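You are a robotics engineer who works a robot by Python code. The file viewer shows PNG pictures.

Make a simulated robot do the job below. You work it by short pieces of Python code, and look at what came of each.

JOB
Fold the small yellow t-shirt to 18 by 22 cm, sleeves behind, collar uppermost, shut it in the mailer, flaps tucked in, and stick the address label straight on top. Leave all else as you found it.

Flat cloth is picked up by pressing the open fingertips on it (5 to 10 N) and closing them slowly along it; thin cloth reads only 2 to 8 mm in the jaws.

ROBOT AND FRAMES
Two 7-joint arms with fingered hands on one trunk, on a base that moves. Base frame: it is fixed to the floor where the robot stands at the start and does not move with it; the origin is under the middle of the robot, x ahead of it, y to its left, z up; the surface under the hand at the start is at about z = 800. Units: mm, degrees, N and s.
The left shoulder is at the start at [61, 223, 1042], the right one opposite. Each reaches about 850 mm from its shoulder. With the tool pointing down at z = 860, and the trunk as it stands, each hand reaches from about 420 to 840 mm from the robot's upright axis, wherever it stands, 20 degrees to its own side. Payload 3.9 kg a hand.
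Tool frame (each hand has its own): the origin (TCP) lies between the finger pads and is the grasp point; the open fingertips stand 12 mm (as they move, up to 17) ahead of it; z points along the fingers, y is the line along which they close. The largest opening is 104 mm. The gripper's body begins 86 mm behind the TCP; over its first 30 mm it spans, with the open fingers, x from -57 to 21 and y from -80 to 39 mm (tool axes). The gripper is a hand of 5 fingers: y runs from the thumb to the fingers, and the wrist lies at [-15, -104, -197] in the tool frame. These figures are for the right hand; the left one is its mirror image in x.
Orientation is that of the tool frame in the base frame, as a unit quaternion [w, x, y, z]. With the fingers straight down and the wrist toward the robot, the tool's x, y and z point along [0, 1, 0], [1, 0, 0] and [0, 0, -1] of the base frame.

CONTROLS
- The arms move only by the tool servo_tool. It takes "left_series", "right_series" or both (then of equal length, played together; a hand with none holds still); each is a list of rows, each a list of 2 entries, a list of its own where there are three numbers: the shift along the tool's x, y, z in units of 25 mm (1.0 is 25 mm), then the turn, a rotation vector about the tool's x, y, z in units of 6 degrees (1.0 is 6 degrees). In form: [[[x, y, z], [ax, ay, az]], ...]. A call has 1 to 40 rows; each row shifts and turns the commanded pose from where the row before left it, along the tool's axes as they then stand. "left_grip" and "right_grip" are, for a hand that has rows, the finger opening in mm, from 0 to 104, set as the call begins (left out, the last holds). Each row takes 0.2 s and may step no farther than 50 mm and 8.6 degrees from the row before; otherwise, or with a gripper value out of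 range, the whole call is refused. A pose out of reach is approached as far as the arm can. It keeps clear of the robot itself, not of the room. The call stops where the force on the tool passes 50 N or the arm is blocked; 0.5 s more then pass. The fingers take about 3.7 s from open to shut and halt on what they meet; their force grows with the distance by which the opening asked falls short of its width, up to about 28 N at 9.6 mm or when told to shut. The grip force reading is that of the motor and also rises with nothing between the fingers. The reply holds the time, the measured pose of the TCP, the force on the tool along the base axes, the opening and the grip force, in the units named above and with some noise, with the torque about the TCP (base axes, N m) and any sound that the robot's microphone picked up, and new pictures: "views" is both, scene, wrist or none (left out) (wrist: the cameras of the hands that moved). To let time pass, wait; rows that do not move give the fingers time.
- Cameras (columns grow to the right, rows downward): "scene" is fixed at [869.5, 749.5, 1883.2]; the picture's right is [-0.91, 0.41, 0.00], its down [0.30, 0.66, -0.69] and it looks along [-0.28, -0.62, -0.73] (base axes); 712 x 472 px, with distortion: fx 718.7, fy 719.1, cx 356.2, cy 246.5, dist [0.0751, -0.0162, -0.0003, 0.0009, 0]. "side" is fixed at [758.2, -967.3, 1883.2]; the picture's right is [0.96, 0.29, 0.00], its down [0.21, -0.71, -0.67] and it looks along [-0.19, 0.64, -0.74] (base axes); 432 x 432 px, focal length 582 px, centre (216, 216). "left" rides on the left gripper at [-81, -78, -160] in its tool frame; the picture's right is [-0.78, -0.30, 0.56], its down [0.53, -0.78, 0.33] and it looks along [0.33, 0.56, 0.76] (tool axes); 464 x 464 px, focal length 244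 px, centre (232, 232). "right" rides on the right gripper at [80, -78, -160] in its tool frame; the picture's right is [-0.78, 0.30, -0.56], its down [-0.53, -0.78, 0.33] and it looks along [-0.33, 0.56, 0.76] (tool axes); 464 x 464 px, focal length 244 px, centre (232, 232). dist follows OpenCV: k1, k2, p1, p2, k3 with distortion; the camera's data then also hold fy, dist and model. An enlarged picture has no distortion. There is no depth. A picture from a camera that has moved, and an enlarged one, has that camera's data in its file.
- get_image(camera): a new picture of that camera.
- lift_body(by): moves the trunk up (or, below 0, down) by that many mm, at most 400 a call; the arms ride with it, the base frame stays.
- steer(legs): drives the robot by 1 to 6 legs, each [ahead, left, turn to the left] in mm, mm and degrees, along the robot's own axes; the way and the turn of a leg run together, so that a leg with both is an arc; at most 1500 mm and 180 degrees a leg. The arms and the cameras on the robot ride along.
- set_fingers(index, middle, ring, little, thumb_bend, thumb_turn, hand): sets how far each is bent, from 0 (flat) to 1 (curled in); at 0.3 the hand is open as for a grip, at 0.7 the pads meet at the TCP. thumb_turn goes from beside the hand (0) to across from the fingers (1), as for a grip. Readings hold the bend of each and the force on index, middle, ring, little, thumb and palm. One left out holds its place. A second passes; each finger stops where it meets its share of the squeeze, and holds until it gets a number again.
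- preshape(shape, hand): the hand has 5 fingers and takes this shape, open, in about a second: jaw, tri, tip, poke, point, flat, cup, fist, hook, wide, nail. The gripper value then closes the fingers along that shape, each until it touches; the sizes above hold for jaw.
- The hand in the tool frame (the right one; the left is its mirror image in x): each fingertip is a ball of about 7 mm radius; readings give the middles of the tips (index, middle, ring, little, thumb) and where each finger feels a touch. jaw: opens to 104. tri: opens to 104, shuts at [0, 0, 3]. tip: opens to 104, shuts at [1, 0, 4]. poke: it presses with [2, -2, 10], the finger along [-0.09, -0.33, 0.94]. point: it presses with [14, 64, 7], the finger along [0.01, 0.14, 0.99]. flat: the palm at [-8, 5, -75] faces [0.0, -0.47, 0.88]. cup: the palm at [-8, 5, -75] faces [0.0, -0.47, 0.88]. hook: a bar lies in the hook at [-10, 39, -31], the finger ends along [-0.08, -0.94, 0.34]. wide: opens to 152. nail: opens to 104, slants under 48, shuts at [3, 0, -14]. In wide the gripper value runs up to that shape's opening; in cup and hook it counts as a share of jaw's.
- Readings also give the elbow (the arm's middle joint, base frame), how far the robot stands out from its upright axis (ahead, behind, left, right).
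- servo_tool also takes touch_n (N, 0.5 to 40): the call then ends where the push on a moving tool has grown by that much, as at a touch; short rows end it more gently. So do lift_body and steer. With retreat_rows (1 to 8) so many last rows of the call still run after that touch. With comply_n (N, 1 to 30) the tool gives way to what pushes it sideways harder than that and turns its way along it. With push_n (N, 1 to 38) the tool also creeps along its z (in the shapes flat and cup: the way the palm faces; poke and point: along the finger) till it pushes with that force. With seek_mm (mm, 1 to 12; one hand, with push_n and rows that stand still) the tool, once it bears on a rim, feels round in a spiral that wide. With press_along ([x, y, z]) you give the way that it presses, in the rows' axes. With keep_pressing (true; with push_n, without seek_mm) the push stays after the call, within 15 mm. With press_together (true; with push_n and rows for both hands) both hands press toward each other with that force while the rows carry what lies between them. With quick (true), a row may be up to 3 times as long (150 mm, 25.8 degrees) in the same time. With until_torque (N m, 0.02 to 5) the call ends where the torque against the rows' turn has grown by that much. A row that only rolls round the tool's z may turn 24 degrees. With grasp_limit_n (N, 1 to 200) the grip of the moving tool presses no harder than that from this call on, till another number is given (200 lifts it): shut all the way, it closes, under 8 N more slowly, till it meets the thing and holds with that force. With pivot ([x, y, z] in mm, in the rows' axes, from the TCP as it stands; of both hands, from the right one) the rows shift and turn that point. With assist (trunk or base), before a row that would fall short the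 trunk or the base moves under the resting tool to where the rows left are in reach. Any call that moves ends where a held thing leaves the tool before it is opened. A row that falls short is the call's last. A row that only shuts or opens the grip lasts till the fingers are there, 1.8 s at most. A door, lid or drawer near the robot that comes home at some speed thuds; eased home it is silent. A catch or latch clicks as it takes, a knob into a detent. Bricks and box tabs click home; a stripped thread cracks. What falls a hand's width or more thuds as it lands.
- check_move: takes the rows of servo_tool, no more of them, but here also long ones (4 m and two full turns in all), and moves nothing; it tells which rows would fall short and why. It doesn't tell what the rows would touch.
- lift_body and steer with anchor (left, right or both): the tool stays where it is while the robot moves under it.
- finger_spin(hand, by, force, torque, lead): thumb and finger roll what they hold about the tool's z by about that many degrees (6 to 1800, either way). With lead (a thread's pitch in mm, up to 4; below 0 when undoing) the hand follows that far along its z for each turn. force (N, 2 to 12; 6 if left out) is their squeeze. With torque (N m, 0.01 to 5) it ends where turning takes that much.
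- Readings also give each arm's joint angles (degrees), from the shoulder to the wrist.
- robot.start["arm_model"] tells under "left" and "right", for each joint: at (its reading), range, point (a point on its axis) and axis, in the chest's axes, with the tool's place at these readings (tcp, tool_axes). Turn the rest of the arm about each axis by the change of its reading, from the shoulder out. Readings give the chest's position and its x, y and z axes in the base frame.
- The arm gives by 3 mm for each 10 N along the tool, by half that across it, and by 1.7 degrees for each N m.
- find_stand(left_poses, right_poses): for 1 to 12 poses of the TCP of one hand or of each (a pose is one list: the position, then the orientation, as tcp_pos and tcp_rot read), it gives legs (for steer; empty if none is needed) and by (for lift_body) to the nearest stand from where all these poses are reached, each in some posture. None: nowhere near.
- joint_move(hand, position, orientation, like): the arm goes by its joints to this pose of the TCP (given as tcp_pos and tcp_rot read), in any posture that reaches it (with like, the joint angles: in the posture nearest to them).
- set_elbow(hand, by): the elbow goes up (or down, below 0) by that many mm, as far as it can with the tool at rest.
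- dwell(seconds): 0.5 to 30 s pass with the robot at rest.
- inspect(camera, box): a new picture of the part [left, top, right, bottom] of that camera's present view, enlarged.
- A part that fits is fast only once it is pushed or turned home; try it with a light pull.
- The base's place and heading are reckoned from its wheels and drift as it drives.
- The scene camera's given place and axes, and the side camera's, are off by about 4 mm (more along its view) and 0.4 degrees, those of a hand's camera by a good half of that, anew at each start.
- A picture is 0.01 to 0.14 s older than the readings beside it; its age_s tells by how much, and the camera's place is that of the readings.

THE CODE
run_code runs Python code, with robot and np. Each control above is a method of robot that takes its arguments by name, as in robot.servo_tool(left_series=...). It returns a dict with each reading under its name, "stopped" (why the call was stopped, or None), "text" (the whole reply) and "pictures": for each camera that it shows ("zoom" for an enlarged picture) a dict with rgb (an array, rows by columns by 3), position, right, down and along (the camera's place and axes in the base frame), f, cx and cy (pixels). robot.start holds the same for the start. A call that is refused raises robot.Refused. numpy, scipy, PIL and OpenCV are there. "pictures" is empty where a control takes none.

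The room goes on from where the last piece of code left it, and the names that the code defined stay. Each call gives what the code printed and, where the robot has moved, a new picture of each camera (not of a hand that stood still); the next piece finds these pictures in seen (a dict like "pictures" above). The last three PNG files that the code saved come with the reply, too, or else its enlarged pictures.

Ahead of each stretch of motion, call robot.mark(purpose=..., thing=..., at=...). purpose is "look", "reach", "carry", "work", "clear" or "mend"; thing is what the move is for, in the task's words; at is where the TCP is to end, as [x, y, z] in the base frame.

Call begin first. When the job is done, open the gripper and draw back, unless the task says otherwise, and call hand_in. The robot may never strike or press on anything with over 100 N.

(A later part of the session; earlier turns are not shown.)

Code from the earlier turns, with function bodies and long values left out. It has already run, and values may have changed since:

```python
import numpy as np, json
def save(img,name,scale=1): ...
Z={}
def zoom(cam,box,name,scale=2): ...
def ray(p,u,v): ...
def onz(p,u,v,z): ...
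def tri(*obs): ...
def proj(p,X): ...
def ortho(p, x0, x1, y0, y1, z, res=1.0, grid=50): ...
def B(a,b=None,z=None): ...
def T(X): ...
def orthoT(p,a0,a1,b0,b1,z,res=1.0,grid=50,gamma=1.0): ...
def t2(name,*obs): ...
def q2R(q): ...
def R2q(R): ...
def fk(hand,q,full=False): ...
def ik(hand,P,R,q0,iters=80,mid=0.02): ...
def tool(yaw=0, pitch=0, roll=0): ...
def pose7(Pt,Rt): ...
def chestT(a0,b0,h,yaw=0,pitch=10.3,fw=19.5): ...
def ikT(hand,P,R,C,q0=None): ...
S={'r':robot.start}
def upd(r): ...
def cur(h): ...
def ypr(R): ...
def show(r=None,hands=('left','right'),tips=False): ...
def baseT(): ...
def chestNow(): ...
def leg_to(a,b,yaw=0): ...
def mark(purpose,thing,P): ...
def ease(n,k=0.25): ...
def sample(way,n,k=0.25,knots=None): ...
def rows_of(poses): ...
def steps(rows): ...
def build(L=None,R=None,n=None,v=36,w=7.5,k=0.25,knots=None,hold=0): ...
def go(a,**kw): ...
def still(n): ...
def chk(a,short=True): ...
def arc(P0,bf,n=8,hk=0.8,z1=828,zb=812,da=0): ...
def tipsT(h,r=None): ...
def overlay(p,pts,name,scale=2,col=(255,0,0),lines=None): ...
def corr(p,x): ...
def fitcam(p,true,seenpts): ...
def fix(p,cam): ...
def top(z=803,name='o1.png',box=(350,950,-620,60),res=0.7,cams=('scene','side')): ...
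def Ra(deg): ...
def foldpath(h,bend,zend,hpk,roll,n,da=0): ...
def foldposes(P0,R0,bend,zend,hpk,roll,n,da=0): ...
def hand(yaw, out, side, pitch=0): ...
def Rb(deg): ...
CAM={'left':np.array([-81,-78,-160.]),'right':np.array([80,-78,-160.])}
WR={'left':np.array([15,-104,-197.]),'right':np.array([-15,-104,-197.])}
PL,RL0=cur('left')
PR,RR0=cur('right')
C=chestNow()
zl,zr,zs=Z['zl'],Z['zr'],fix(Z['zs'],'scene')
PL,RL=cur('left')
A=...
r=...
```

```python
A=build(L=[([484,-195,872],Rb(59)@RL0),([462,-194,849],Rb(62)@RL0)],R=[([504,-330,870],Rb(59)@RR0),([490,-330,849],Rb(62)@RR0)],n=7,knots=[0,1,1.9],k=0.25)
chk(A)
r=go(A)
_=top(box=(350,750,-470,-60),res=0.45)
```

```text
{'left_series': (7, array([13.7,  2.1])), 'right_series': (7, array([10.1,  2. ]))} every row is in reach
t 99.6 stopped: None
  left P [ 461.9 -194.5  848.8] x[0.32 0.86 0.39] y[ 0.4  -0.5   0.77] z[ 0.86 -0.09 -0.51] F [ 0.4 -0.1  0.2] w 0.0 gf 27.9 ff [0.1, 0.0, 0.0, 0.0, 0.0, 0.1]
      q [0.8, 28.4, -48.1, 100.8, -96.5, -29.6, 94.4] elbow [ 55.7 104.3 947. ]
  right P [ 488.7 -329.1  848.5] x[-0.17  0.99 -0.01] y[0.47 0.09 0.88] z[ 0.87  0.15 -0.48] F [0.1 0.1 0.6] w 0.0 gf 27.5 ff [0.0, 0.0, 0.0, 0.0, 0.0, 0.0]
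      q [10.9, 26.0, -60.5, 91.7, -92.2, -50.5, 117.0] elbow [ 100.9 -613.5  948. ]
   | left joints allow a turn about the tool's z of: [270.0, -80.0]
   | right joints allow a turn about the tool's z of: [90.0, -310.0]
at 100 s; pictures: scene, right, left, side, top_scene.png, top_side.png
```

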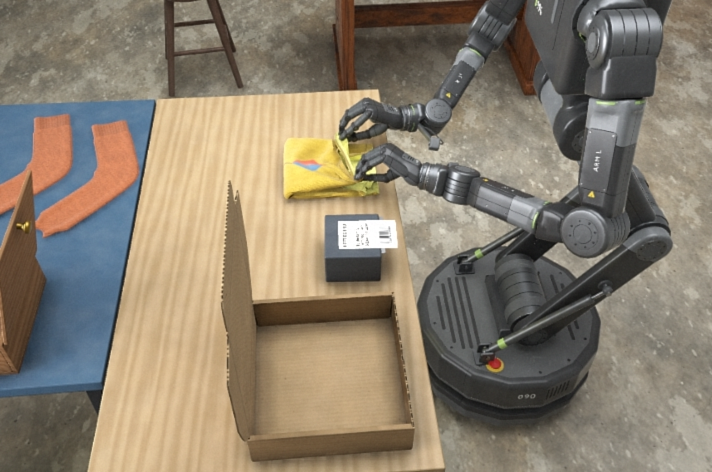

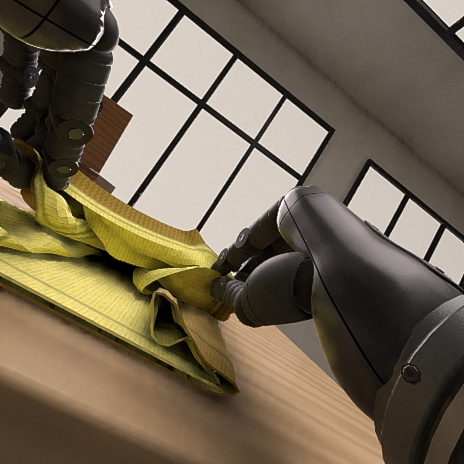

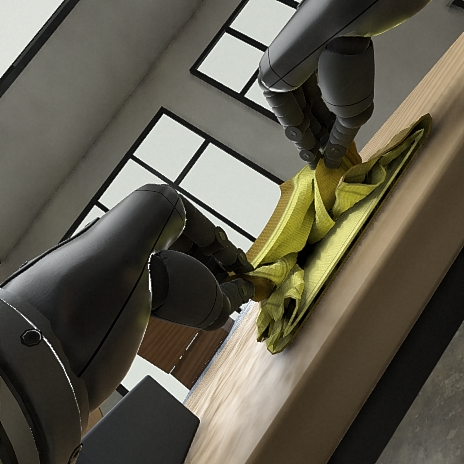

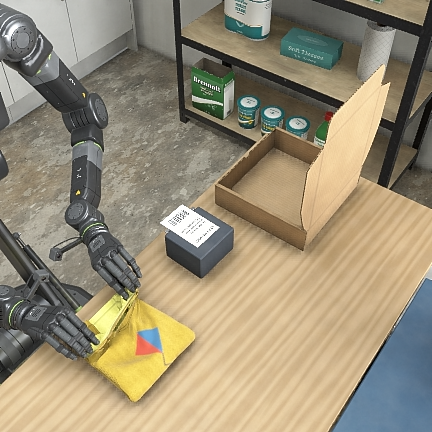

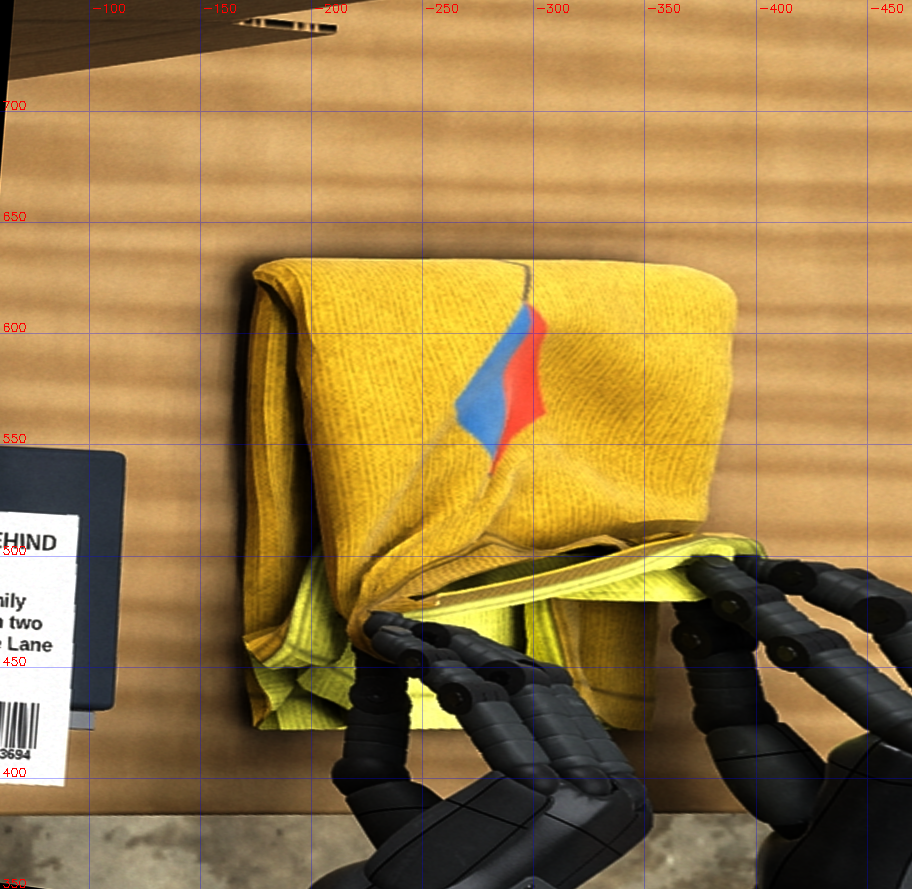

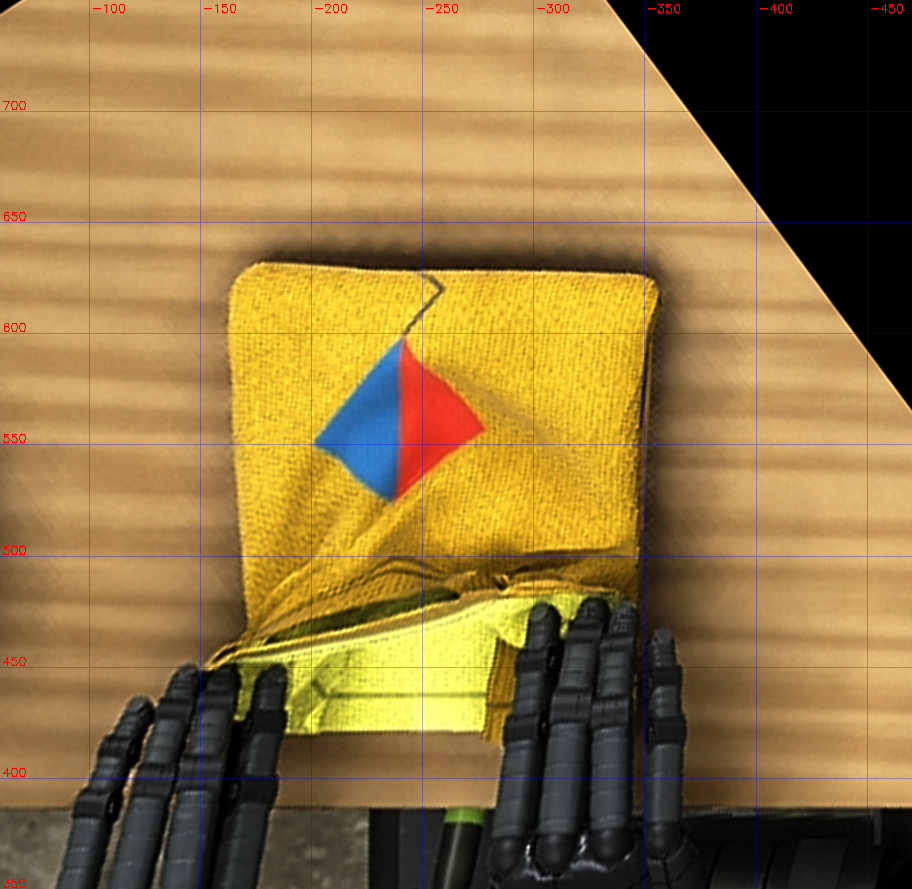

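```python
A=build(L=[([459,-193,856],Rb(75)@RL0)],R=[([481,-331,858],Rb(75)@RR0)],n=3,k=0)
chk(A); r=go(A)
mark('clear','small yellow t-shirt',[385,-180,890])
A=build(L=[([425,-188,868],Rb(73)@RL0),([378,-180,895],Rb(58)@RL0)],R=[([440,-335,870],Rb(73)@RR0),([385,-343,895],Rb(58)@RR0)],n=7,knots=[0,1,2.3])
A={k:still(3)+v for k,v in A.items()}
chk(A); r=go(A,left_grip=22,right_grip=22)
_=top(box=(350,750,-470,-60),res=0.45)
```

```text
{'left_series': (3, array([2.6, 4.3])), 'right_series': (3, array([4.1, 4.5]))} every row is in reach
t 100.6 stopped: None
  left P [ 459.1 -193.2  856.4] x[0.23 0.86 0.46] y[ 0.22 -0.5   0.84] z[ 0.95 -0.09 -0.3 ] F [ 0.3 -0.5  0. ] w 0.0 gf 27.9 ff [0.0, 0.0, 0.0, 0.0, 0.1, 0.1]
      q [5.2, 29.4, -56.5, 92.4, -116.2, -44.9, 110.0] elbow [ 75.8 107.4 951. ]
  right P [ 480.9 -331.3  858.8] x[-0.16  0.99 -0.05] y[0.25 0.09 0.96] z[ 0.95  0.14 -0.26] F [0.6 0.5 0.1] w 0.0 gf 28.2 ff [0.0, 0.0, 0.1, 0.0, 0.1, 0.2]
      q [12.7, 24.3, -65.1, 82.4, -108.7, -62.9, 129.5] elbow [ 110.2 -603.8  945. ]
   | left joints allow a turn about the tool's z of: [110.0, -110.0]
   | right joints allow a turn about the tool's z of: [110.0, -140.0]
{'left_series': (10, array([17.4,  4.8])), 'right_series': (10, array([19.4,  4.8]))} every row is in reach
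t 104.6 stopped: None
  left P [ 378.3 -179.9  894.4] x[0.35 0.86 0.37] y[ 0.46 -0.5   0.73] z[ 0.82 -0.09 -0.57] F [-0.1  0.4  0.1] w 25.1 gf 0.1 ff [0.1, 0.0, 0.0, 0.0, 0.0, 0.1]
      q [-13.5, 35.0, -43.9, 122.2, -79.5, -30.5, 72.3] elbow [-12.  138.2 969.9]
  right P [ 385.9 -343.2  893. ] x[-0.17  0.99  0.  ] y[0.52 0.08 0.85] z[ 0.84  0.14 -0.53] F [ 0.3 -0.4  0.2] w 23.7 gf 0.0 ff [0.1, 0.0, 0.0, 0.0, 0.0, 0.0]
      q [-1.6, 35.5, -61.4, 115.6, -86.6, -55.9, 102.4] elbow [  36.1 -660.5  965. ]
   | left joints allow a turn about the tool's z of: [250.0, -50.0]
   | right joints allow a turn about the tool's z of: [60.0, -280.0]
at 105 s; pictures: scene, right, left, side, top_scene.png, top_side.png
```

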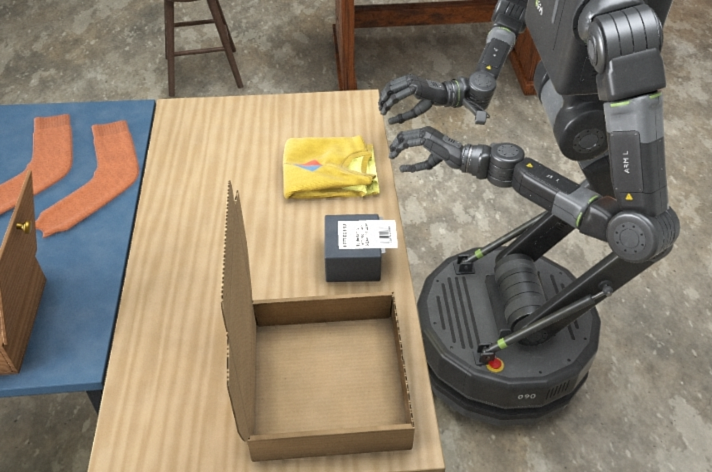

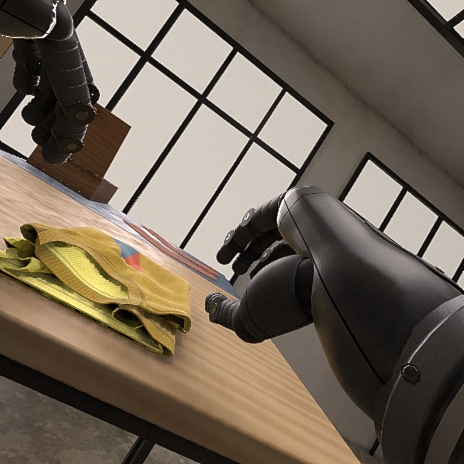

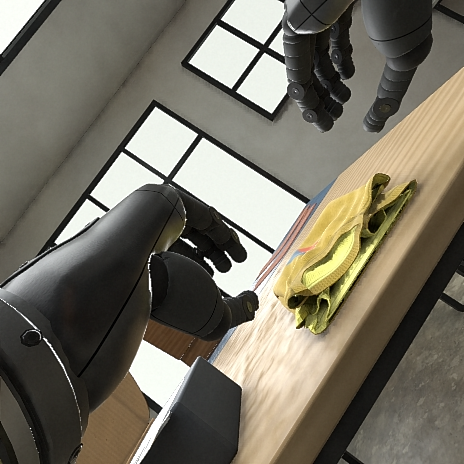

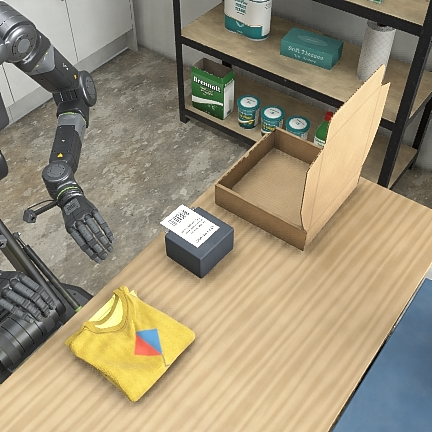

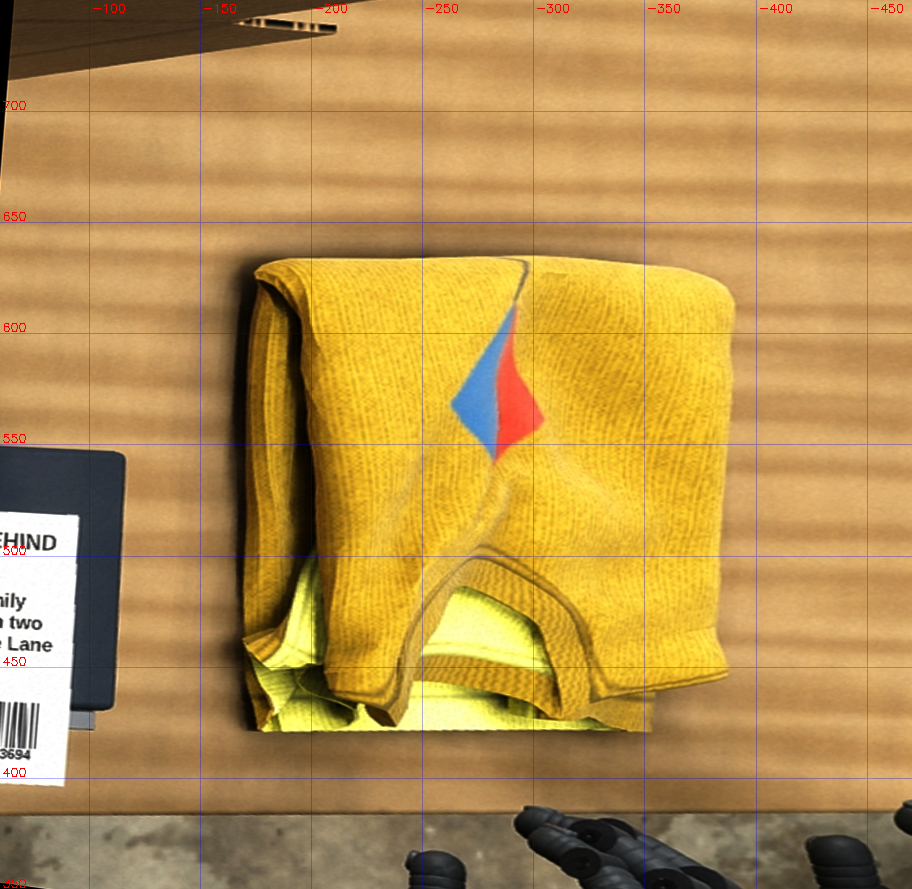

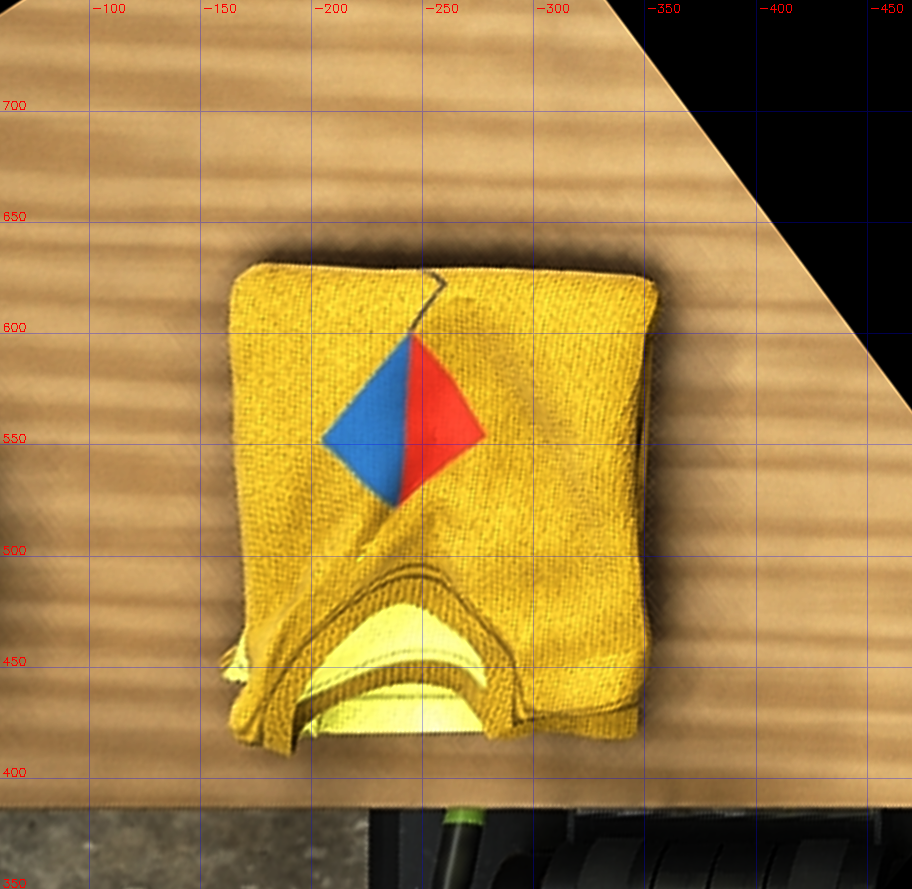

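```python
ps=fix(zoom('scene',[270,120,400,215],'zs',1.5),'scene'); pd=fix(zoom('side',[55,275,205,415],'zd',2),'side'); pl_=zoom('left',[260,140,464,380],'zl',2)
```

```text
at 105 s; pictures: zs.png, zd.png, zl.png
```

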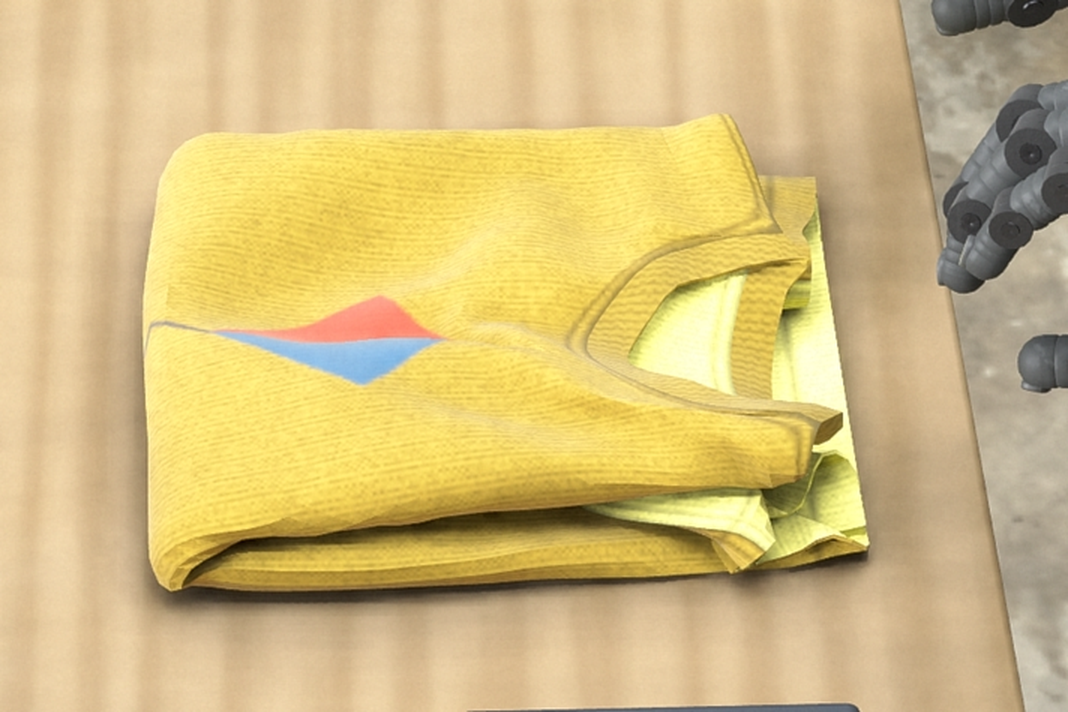

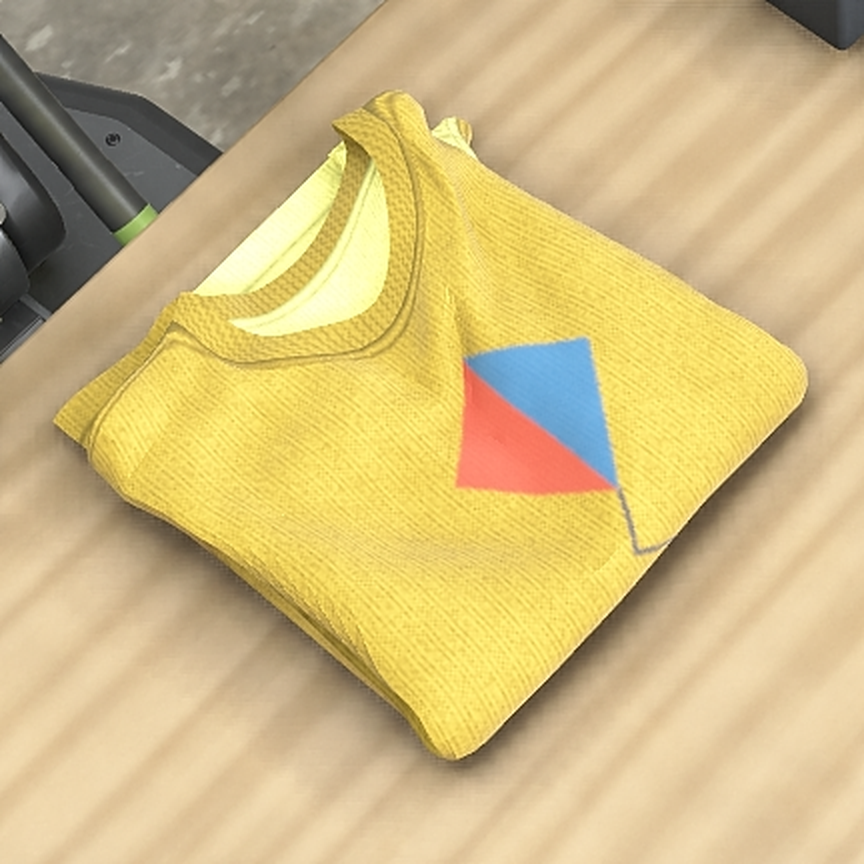

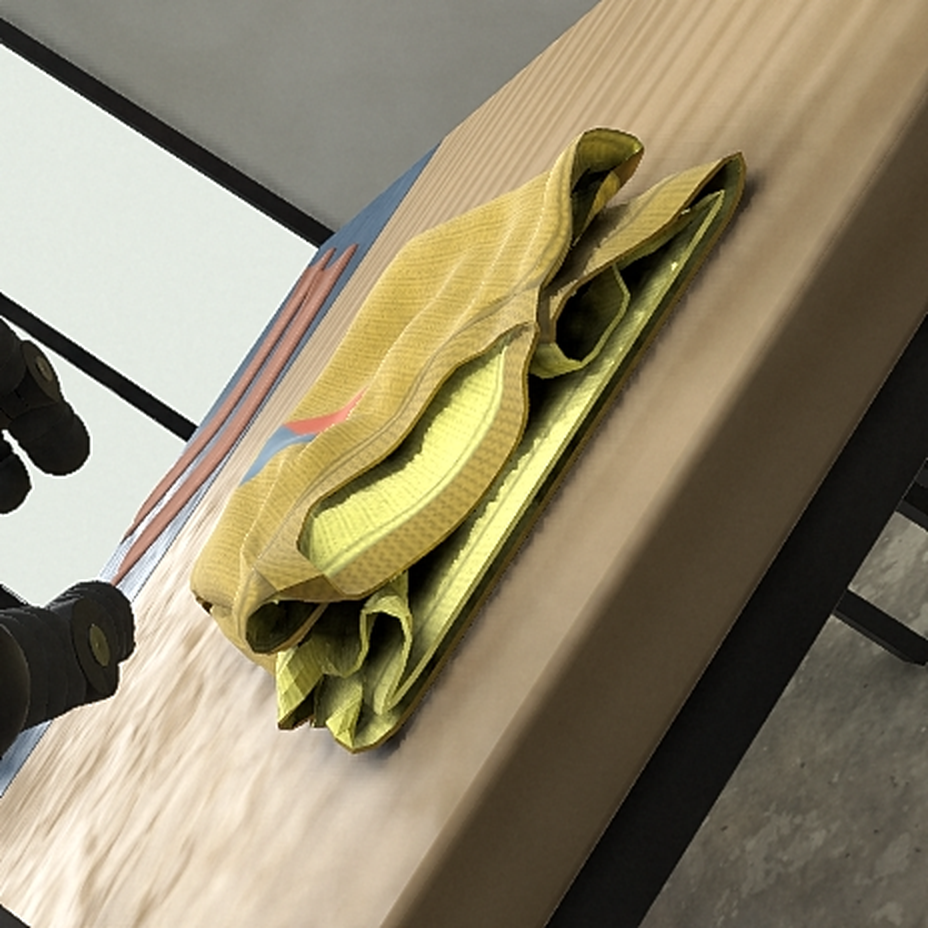

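```python
t2('kite top(near)',(ps,444/1.5,338/1.5),(pd,465/2,358/2))
t2('kite far',(ps,215/1.5,331/1.5),(pd,617/2,488/2))
t2('kite left',(ps,363/1.5,383/1.5),(pd,590/2,338/2))
t2('kite right',(ps,382/1.5,295/1.5),(pd,457/2,485/2))
t2('L collar tip',(ps,842/1.5,413/1.5),(pd,333/2,123/2),(pl_,326/2,575/2))
t2('R collar tip',(ps,808/1.5,260/1.5),(pd,181/2,293/2),(pl_,531/2,324/2))
t2('R shoulder corner',(ps,728/1.5,114/1.5),(pd,88/2,452/2),(pl_,605/2,129/2))
t2('R hem',(ps,815/1.5,177/1.5),(pd,54/2,420/2),(pl_,742/2,154/2))
t2('L hem',(ps,867/1.5,549/1.5),(pl_,355/2,750/2))
t2('L hem poke',(ps,733/1.5,572/1.5),(pd,462/2,120/2),(pl_,283/2,727/2))
for uv in [(400,895),(560,660),(800,290),(900,120)]: print('edge',T(onz(pl_,uv[0]/2,uv[1]/2,800)))
for uv in [(548,925),(926,318)]:
    o,d=ray(pl_,uv[0]/2,uv[1]/2); o,d=T(o),T(d); print('lower edge at a=382',o+d*(382-o[0])/d[0])
```

```text
kite top(near) T [ 539.9 -248.8  833.6] err [3.5, 3.5]
kite far T [ 612.1 -255.9  832.7] err [0.6, 0.6]
kite left T [ 568.8 -219.3  840.3] err [0.9, 0.9]
kite right T [ 561.2 -283.9  820.2] err [0.4, 0.4]
L collar tip T [ 427.2 -205.2  831.6] err [0.1, 2.3, 2.3]
R collar tip T [ 429.  -288.5  822.2] err [0.5, 1.5, 1.7]
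R shoulder corner T [ 449.8 -355.6  827.2] err [1.2, 2.5, 1.6]
R hem T [ 420.3 -349.1  805.5] err [1.2, 2.5, 2.8]
L hem T [ 422.1 -176.   804. ] err [0.4, 0.4]
L hem poke T [ 458.9 -164.9  810.1] err [4.4, 4.7, 2.3]
edge [ 378.8 -162.1  800. ]
edge [ 375.4 -216.9  800. ]
edge [ 373.5 -303.8  800. ]
edge [ 375.8 -346.3  800. ]
lower edge at a=382 [ 382.  -173.4  772.5]
lower edge at a=382 [ 382.  -317.4  772.3]
at 105 s; pictures: none, as the robot has not moved
```

```python
for uv in [(560,490),(450,655),(690,292)]: print('hem by left cam',T(onz(pl_,uv[0]/2,uv[1]/2,801)))
pr_=robot.get_image(camera='right')['pictures']['right']
save(orthoT(pr_,340,520,-420,-120,800,0.35,grid=20),'o1.png'); save(orthoT(pl_,340,520,-420,-120,800,0.35,grid=20),'o2.png')
YW=14
def clampR(h,pitch): return tool(-YW if h=='left' else YW,pitch)
def bytip(h,Pt,pitch,w): 
    R=clampR(h,pitch); return (np.array(Pt,float)-R@np.array([0,w/2+7,3.5]),R)
for h,b in (('left',-191),('right',-329)):
    P,R=bytip(h,[467,b,819],22,104); print(h,P,'thumb',P+R@[0,-60,2],'cam',P+R@CAM[h],'wrist',P+R@WR[h])
```

```text
hem by left cam [ 412.5 -254.1  801. ]
hem by left cam [ 414.4 -207.6  801. ]
hem by left cam [ 411.1 -310.6  801. ]
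left [ 412.6 -177.4  800.1] thumb [ 359.4 -164.2  775.8] cam [ 264.7 -224.   919.3] wrist [ 251.1 -121.7  943.8]
right [ 412.6 -342.6  800.1] thumb [ 359.4 -355.8  775.8] cam [ 265.  -296.9  919.3] wrist [ 251.1 -398.3  943.8]
at 105 s; pictures: o1.png, o2.png
```

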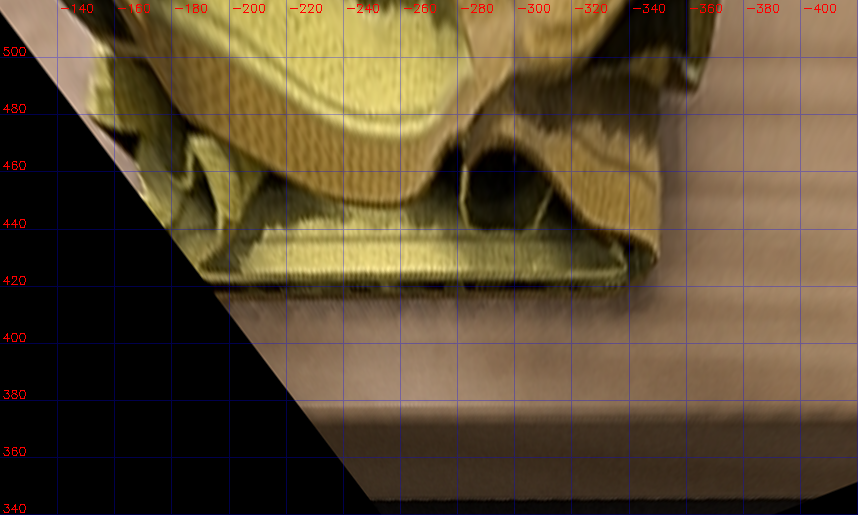

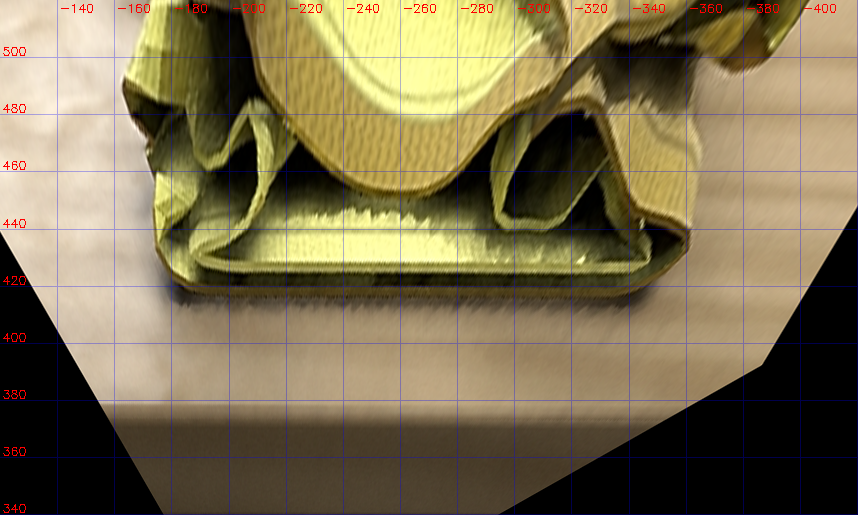

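```python
bl,br=-191,-329
A=build(L=[bytip('left',[458,bl,872],24,104),bytip('left',[462,bl,850],22,104)],R=[bytip('right',[458,br,872],24,104),bytip('right',[462,br,850],22,104)],n=14,knots=[0,11,14],k=0.1)
chk(A)
mark('reach','small yellow t-shirt',bytip('left',[462,bl,819],22,104)[0])
r=go(A,left_grip=104,right_grip=104)
print(tipsT('left'),tipsT('right'))
```

```text
{'left_series': (14, array([7.5, 3.7])), 'right_series': (14, array([7.5, 3.4]))} every row is in reach
t 107.8 stopped: None
  left P [ 407.9 -178.1  831.6] x[ 0.24  0.97 -0.01] y[ 0.9  -0.22  0.38] z[ 0.37 -0.1  -0.93] F [-0.2  0.2  0.3] w 98.7 gf 0.1 ff [0.1, 0.0, 0.0, 0.1, 0.1, 0.1]
      q [0.9, 30.4, -45.2, 120.6, -20.3, -53.3, 50.6] elbow [ 57.3 114.5 952. ]
  right P [ 407.7 -342.8  831.7] x[-0.24  0.97  0.  ] y[0.9  0.22 0.38] z[ 0.36  0.1  -0.93] F [-0.2 -0.1  0.3] w 99.1 gf 0.0 ff [0.1, 0.0, 0.0, 0.0, 0.0, 0.0]
      q [12.0, 36.4, -58.9, 120.2, -21.6, -57.8, 63.2] elbow [ 101.7 -665.3  976. ]
   | left joints allow a turn about the tool's z of: [90.0, -50.0]
   | right joints allow a turn about the tool's z of: [90.0, -90.0]
[[ 460.4 -197.2  851.4]
 [ 464.8 -181.   850.4]
 [ 468.  -163.2  852.9]
 [ 461.8 -147.   870. ]
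 [ 354.7 -164.7  807.2]] [[ 459.8 -323.4  851.2]
 [ 465.1 -339.9  849.5]
 [ 469.1 -356.3  854. ]
 [ 462.9 -374.8  871.8]
 [ 355.3 -356.5  807. ]]
at 108 s; pictures: scene, right, left, side
```

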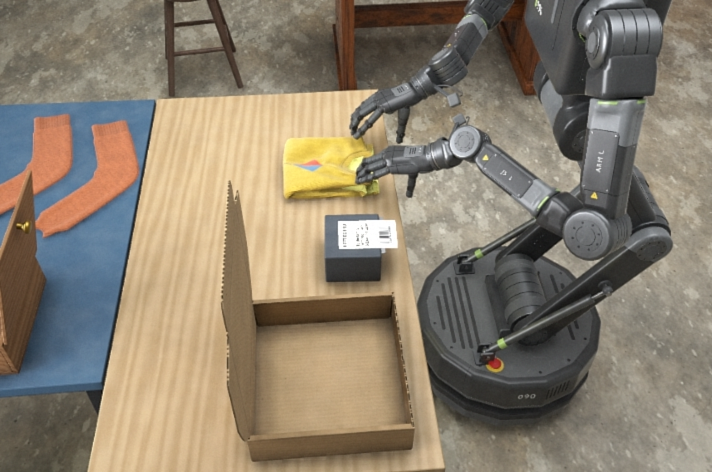

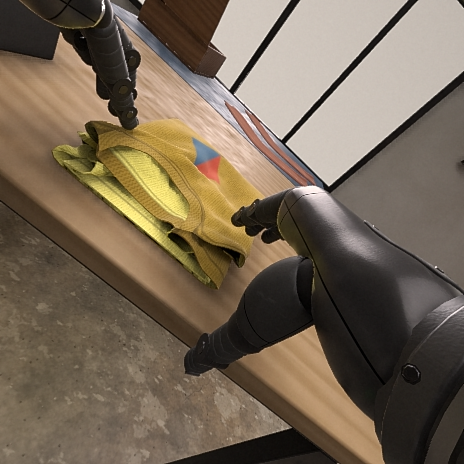

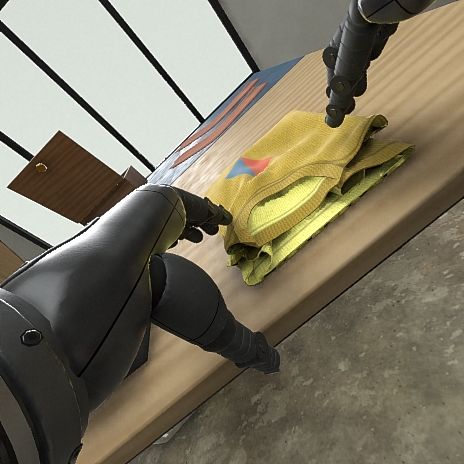

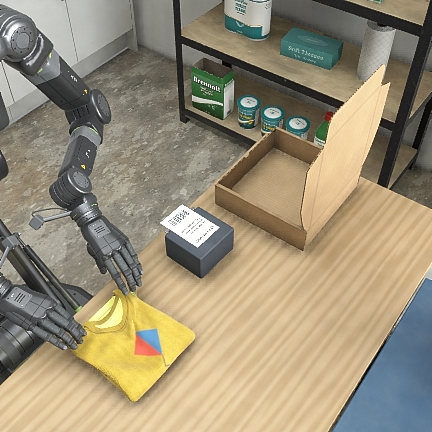

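```python
bl,br=-194,-329
A=build(L=[bytip('left',[462,bl,815],22,104)],R=[bytip('right',[462,br,815],22,104)],n=4,k=0.3,hold=1)
r=go(A)
print(tipsT('left'),tipsT('right'))
```

```text
t 109.2 stopped: None
  left P [ 407.4 -179.5  796.9] x[0.24 0.97 0.  ] y[ 0.9  -0.22  0.37] z[ 0.36 -0.09 -0.93] F [-0.2  0.6  2.4] w 98.9 gf 0.1 ff [0.0, 0.0, 0.0, 0.0, 0.0, 0.1]
      q [-0.9, 28.5, -45.2, 114.5, -24.3, -48.1, 52.7] elbow [ 48.1 104.8 947. ]
  right P [ 406.9 -342.3  796.4] x[-0.24  0.97 -0.  ] y[0.9  0.23 0.38] z[ 0.36  0.09 -0.93] F [0.3 0.  0.9] w 99.1 gf 0.1 ff [0.0, 0.0, 0.1, 0.1, 0.0, 0.1]
      q [10.4, 35.0, -60.0, 114.0, -26.5, -53.2, 66.7] elbow [  93.9 -658.6  970. ]
   | left joints allow a turn about the tool's z of: [90.0, -50.0]
   | right joints allow a turn about the tool's z of: [80.0, -100.0]
[[ 460.8 -198.8  815.1]
 [ 465.8 -183.1  815.9]
 [ 467.6 -164.8  818.1]
 [ 461.4 -148.8  835.4]
 [ 354.  -165.8  772.7]] [[ 459.  -322.7  815.8]
 [ 464.9 -339.7  815.1]
 [ 468.2 -355.5  818.8]
 [ 462.1 -373.9  836.8]
 [ 354.5 -356.2  771.7]]
at 109 s; pictures: scene, right, left, side
```

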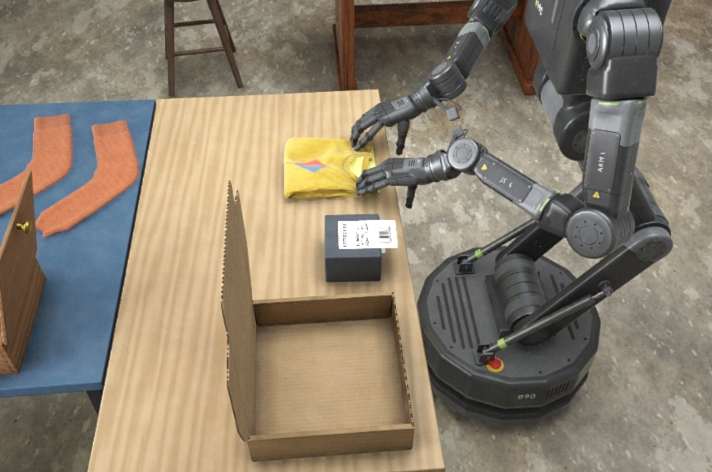

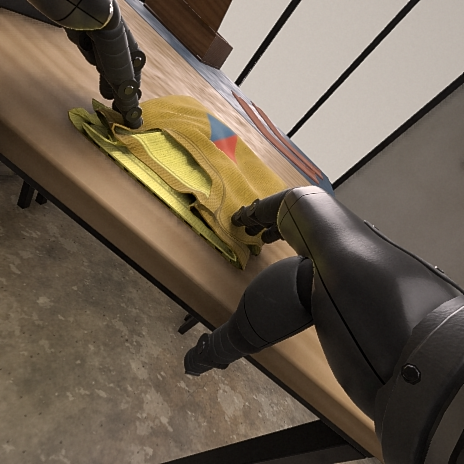

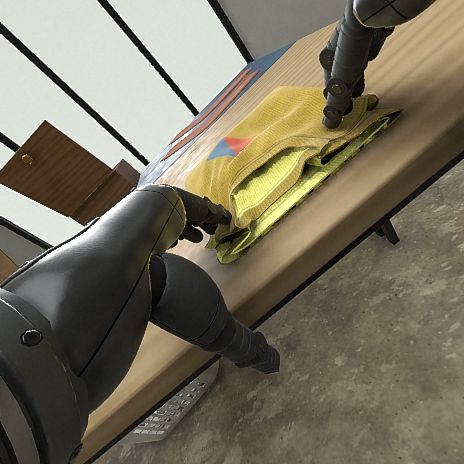

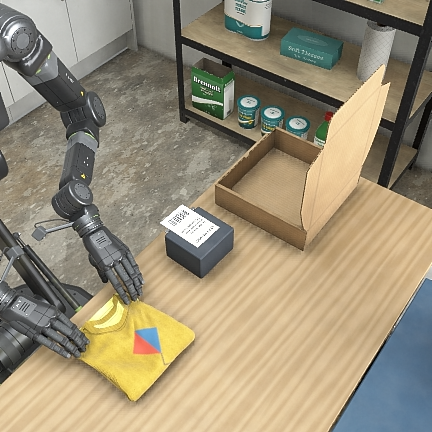

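```python
def series(h,poses): return rows_of([cur(h)]+poses)
s=ease(10,0.3)[1:]
PLs=[bytip('left',[462-79*t,bl,815],22+30*t,104) for t in s]; PRs=[bytip('right',[462-79*t,br,814],22+30*t,104) for t in s]
A={'left_series':series('left',PLs),'right_series':series('right',PRs)}
chk(A)
mark('work','small yellow t-shirt',PLs[-1][0])
r=go(A)
print(tipsT('left'),tipsT('right'))
_=top(box=(280,680,-470,-60),res=0.45,cams=('scene',))
```

```text
{'left_series': (10, array([9.5, 4. ])), 'right_series': (10, array([9.5, 4. ]))} every row is in reach
t 111.8 stopped: None
  left P [ 346.2 -185.6  772.6] x[ 0.25  0.97 -0.  ] y[ 0.6  -0.15  0.79] z[ 0.76 -0.19 -0.61] F [1.3 0.2 6.1] w 95.7 gf 0.0 ff [0.1, 0.0, 0.1, 0.0, 0.1, 0.1]
      q [-17.9, 24.5, -44.7, 96.9, -115.0, -39.8, 126.3] elbow [-41.5  84.9 948.9]
  right P [ 344.9 -338.3  769.6] x[-0.24  0.97  0.  ] y[0.6  0.15 0.79] z[ 0.76  0.19 -0.62] F [ 0.9 -0.   1.9] w 98.9 gf 0.1 ff [0.0, 0.0, 0.0, 0.0, 0.0, 0.0]
      q [-6.2, 31.5, -62.7, 96.2, -100.2, -52.8, 120.8] elbow [  11.8 -640.6  953.9]
   | left joints allow a turn about the tool's z of: [270.0, -40.0]
   | right joints allow a turn about the tool's z of: [70.0, -60.0]
[[ 380.  -200.2  812.5]
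 [ 386.9 -183.9  816.3]
 [ 389.1 -166.7  818.4]
 [ 376.1 -148.9  827.9]
 [ 311.4 -177.2  724.1]] [[ 380.6 -323.3  814. ]
 [ 385.6 -338.9  813.4]
 [ 388.1 -356.6  817. ]
 [ 374.5 -376.8  827.2]
 [ 311.3 -347.1  721.2]]
at 113 s; pictures: scene, right, left, side, top_scene.png
```

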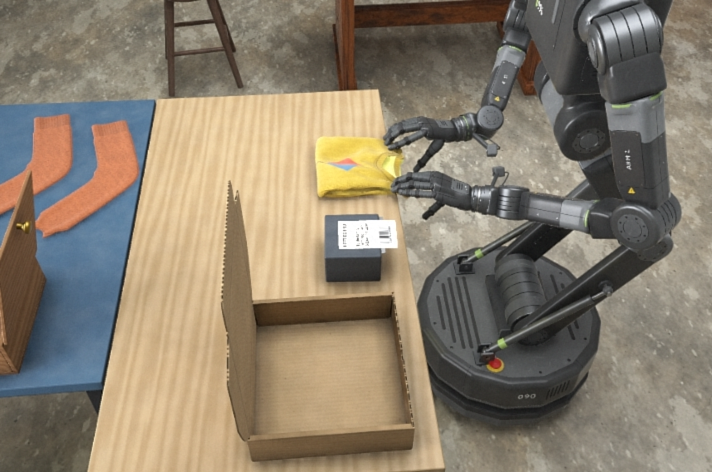

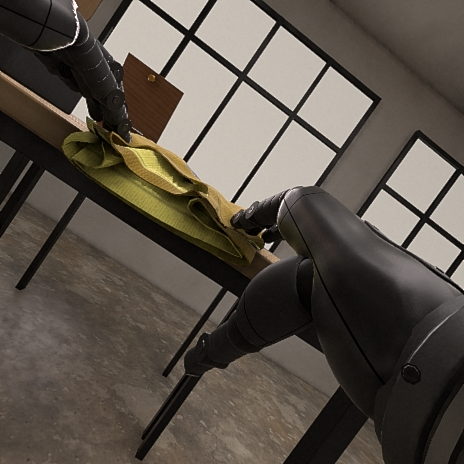

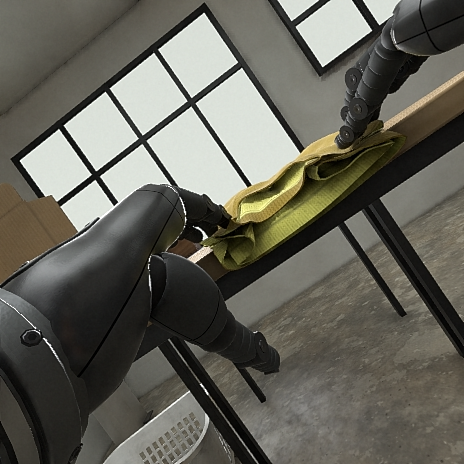

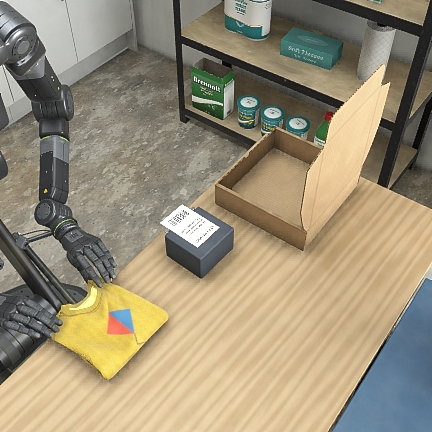

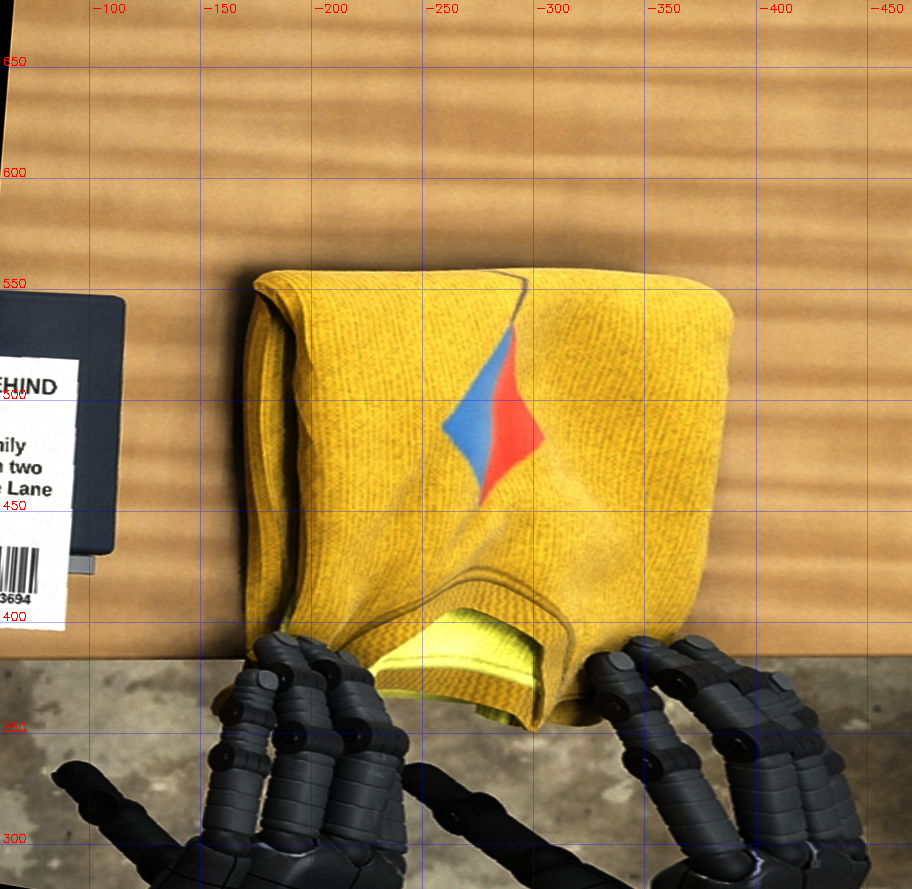

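```python
zl=zoom('left',[190,90,420,320],'zl',2); zr=zoom('right',[50,80,280,310],'zr',2)
```

```text
at 115 s; pictures: zl.png, zr.png
```

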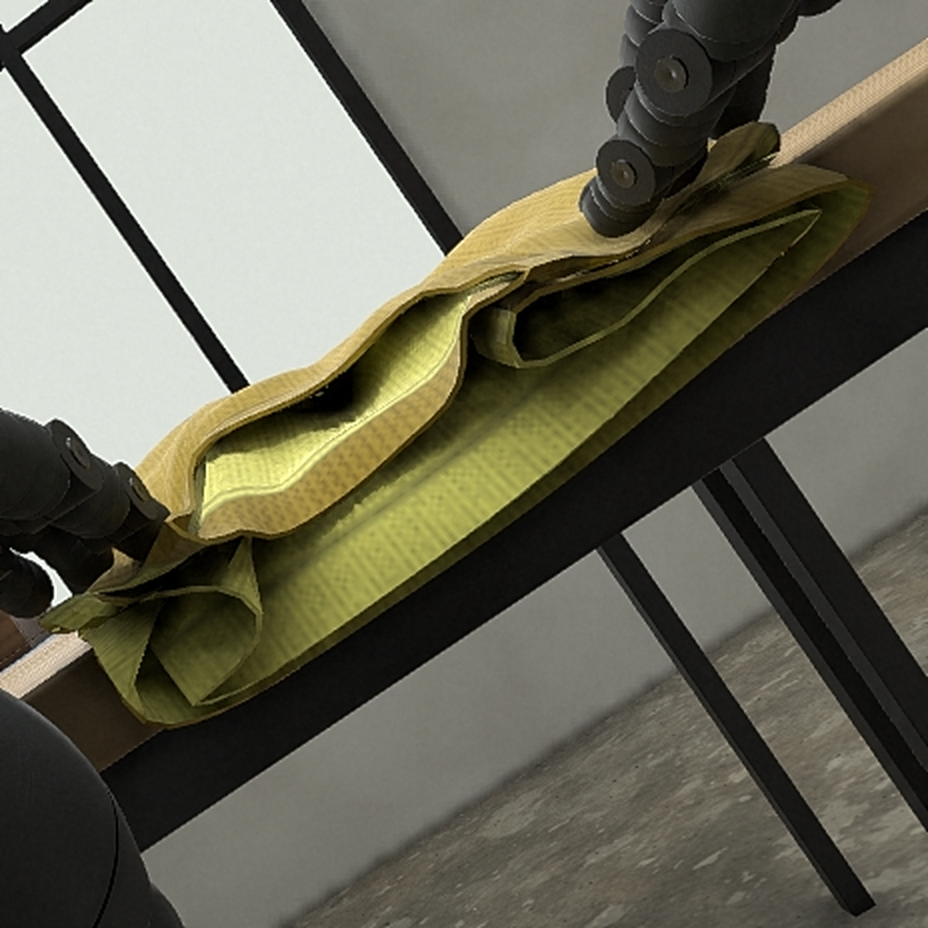

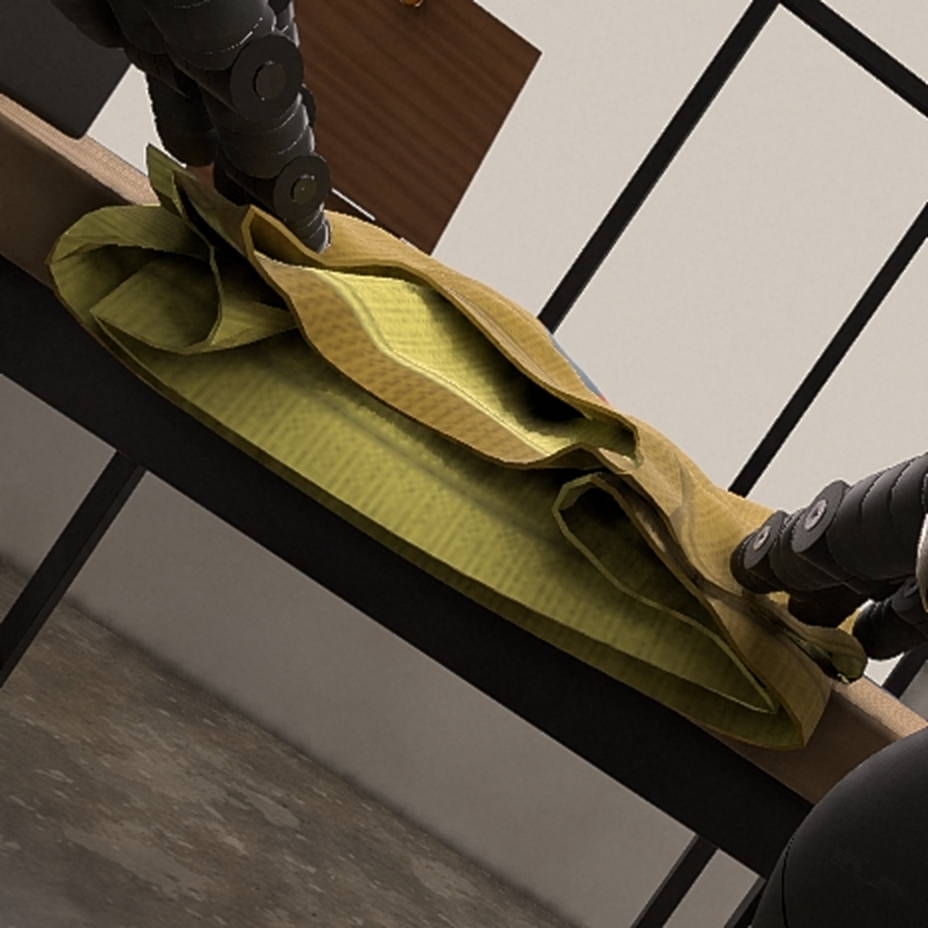

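```python
t2('hem R corner',(zl,868/2,188/2),(zr,804/2,746/2))
t2('hem R inner',(zl,820/2,211/2),(zr,776/2,711/2))
t2('hem L corner',(zl,140/2,716/2),(zr,50/2,262/2))
t2('hem L inner',(zl,197/2,704/2),(zr,93/2,316/2))
t2('L collar tip',(zl,168/2,519/2),(zr,250/2,206/2))
t2('R collar tip',(zl,526/2,271/2),(zr,636/2,440/2))
t2('R shoulder',(zl,775/2,130/2),(zr,864/2,665/2))
t2('L poke',(zl,42/2,625/2),(zr,149/2,146/2))
```

```text
hem R corner T [ 342.7 -345.6  788.2] err [1.1, 1.1]
hem R inner T [ 343.8 -337.4  790.1] err [0.6, 0.6]
hem L corner T [ 346.2 -183.2  783.3] err [1.6, 1.6]
hem L inner T [ 347.3 -193.6  779.1] err [1.2, 1.2]
L collar tip T [ 337.  -210.5  811.6] err [1.3, 1.3]
R collar tip T [ 335.2 -286.7  814. ] err [1.8, 1.8]
R shoulder T [ 363.2 -351.   806.7] err [0.2, 0.2]
L poke T [ 367.7 -173.   809.9] err [0.7, 0.7]
at 115 s; pictures: none, as the robot has not moved
```

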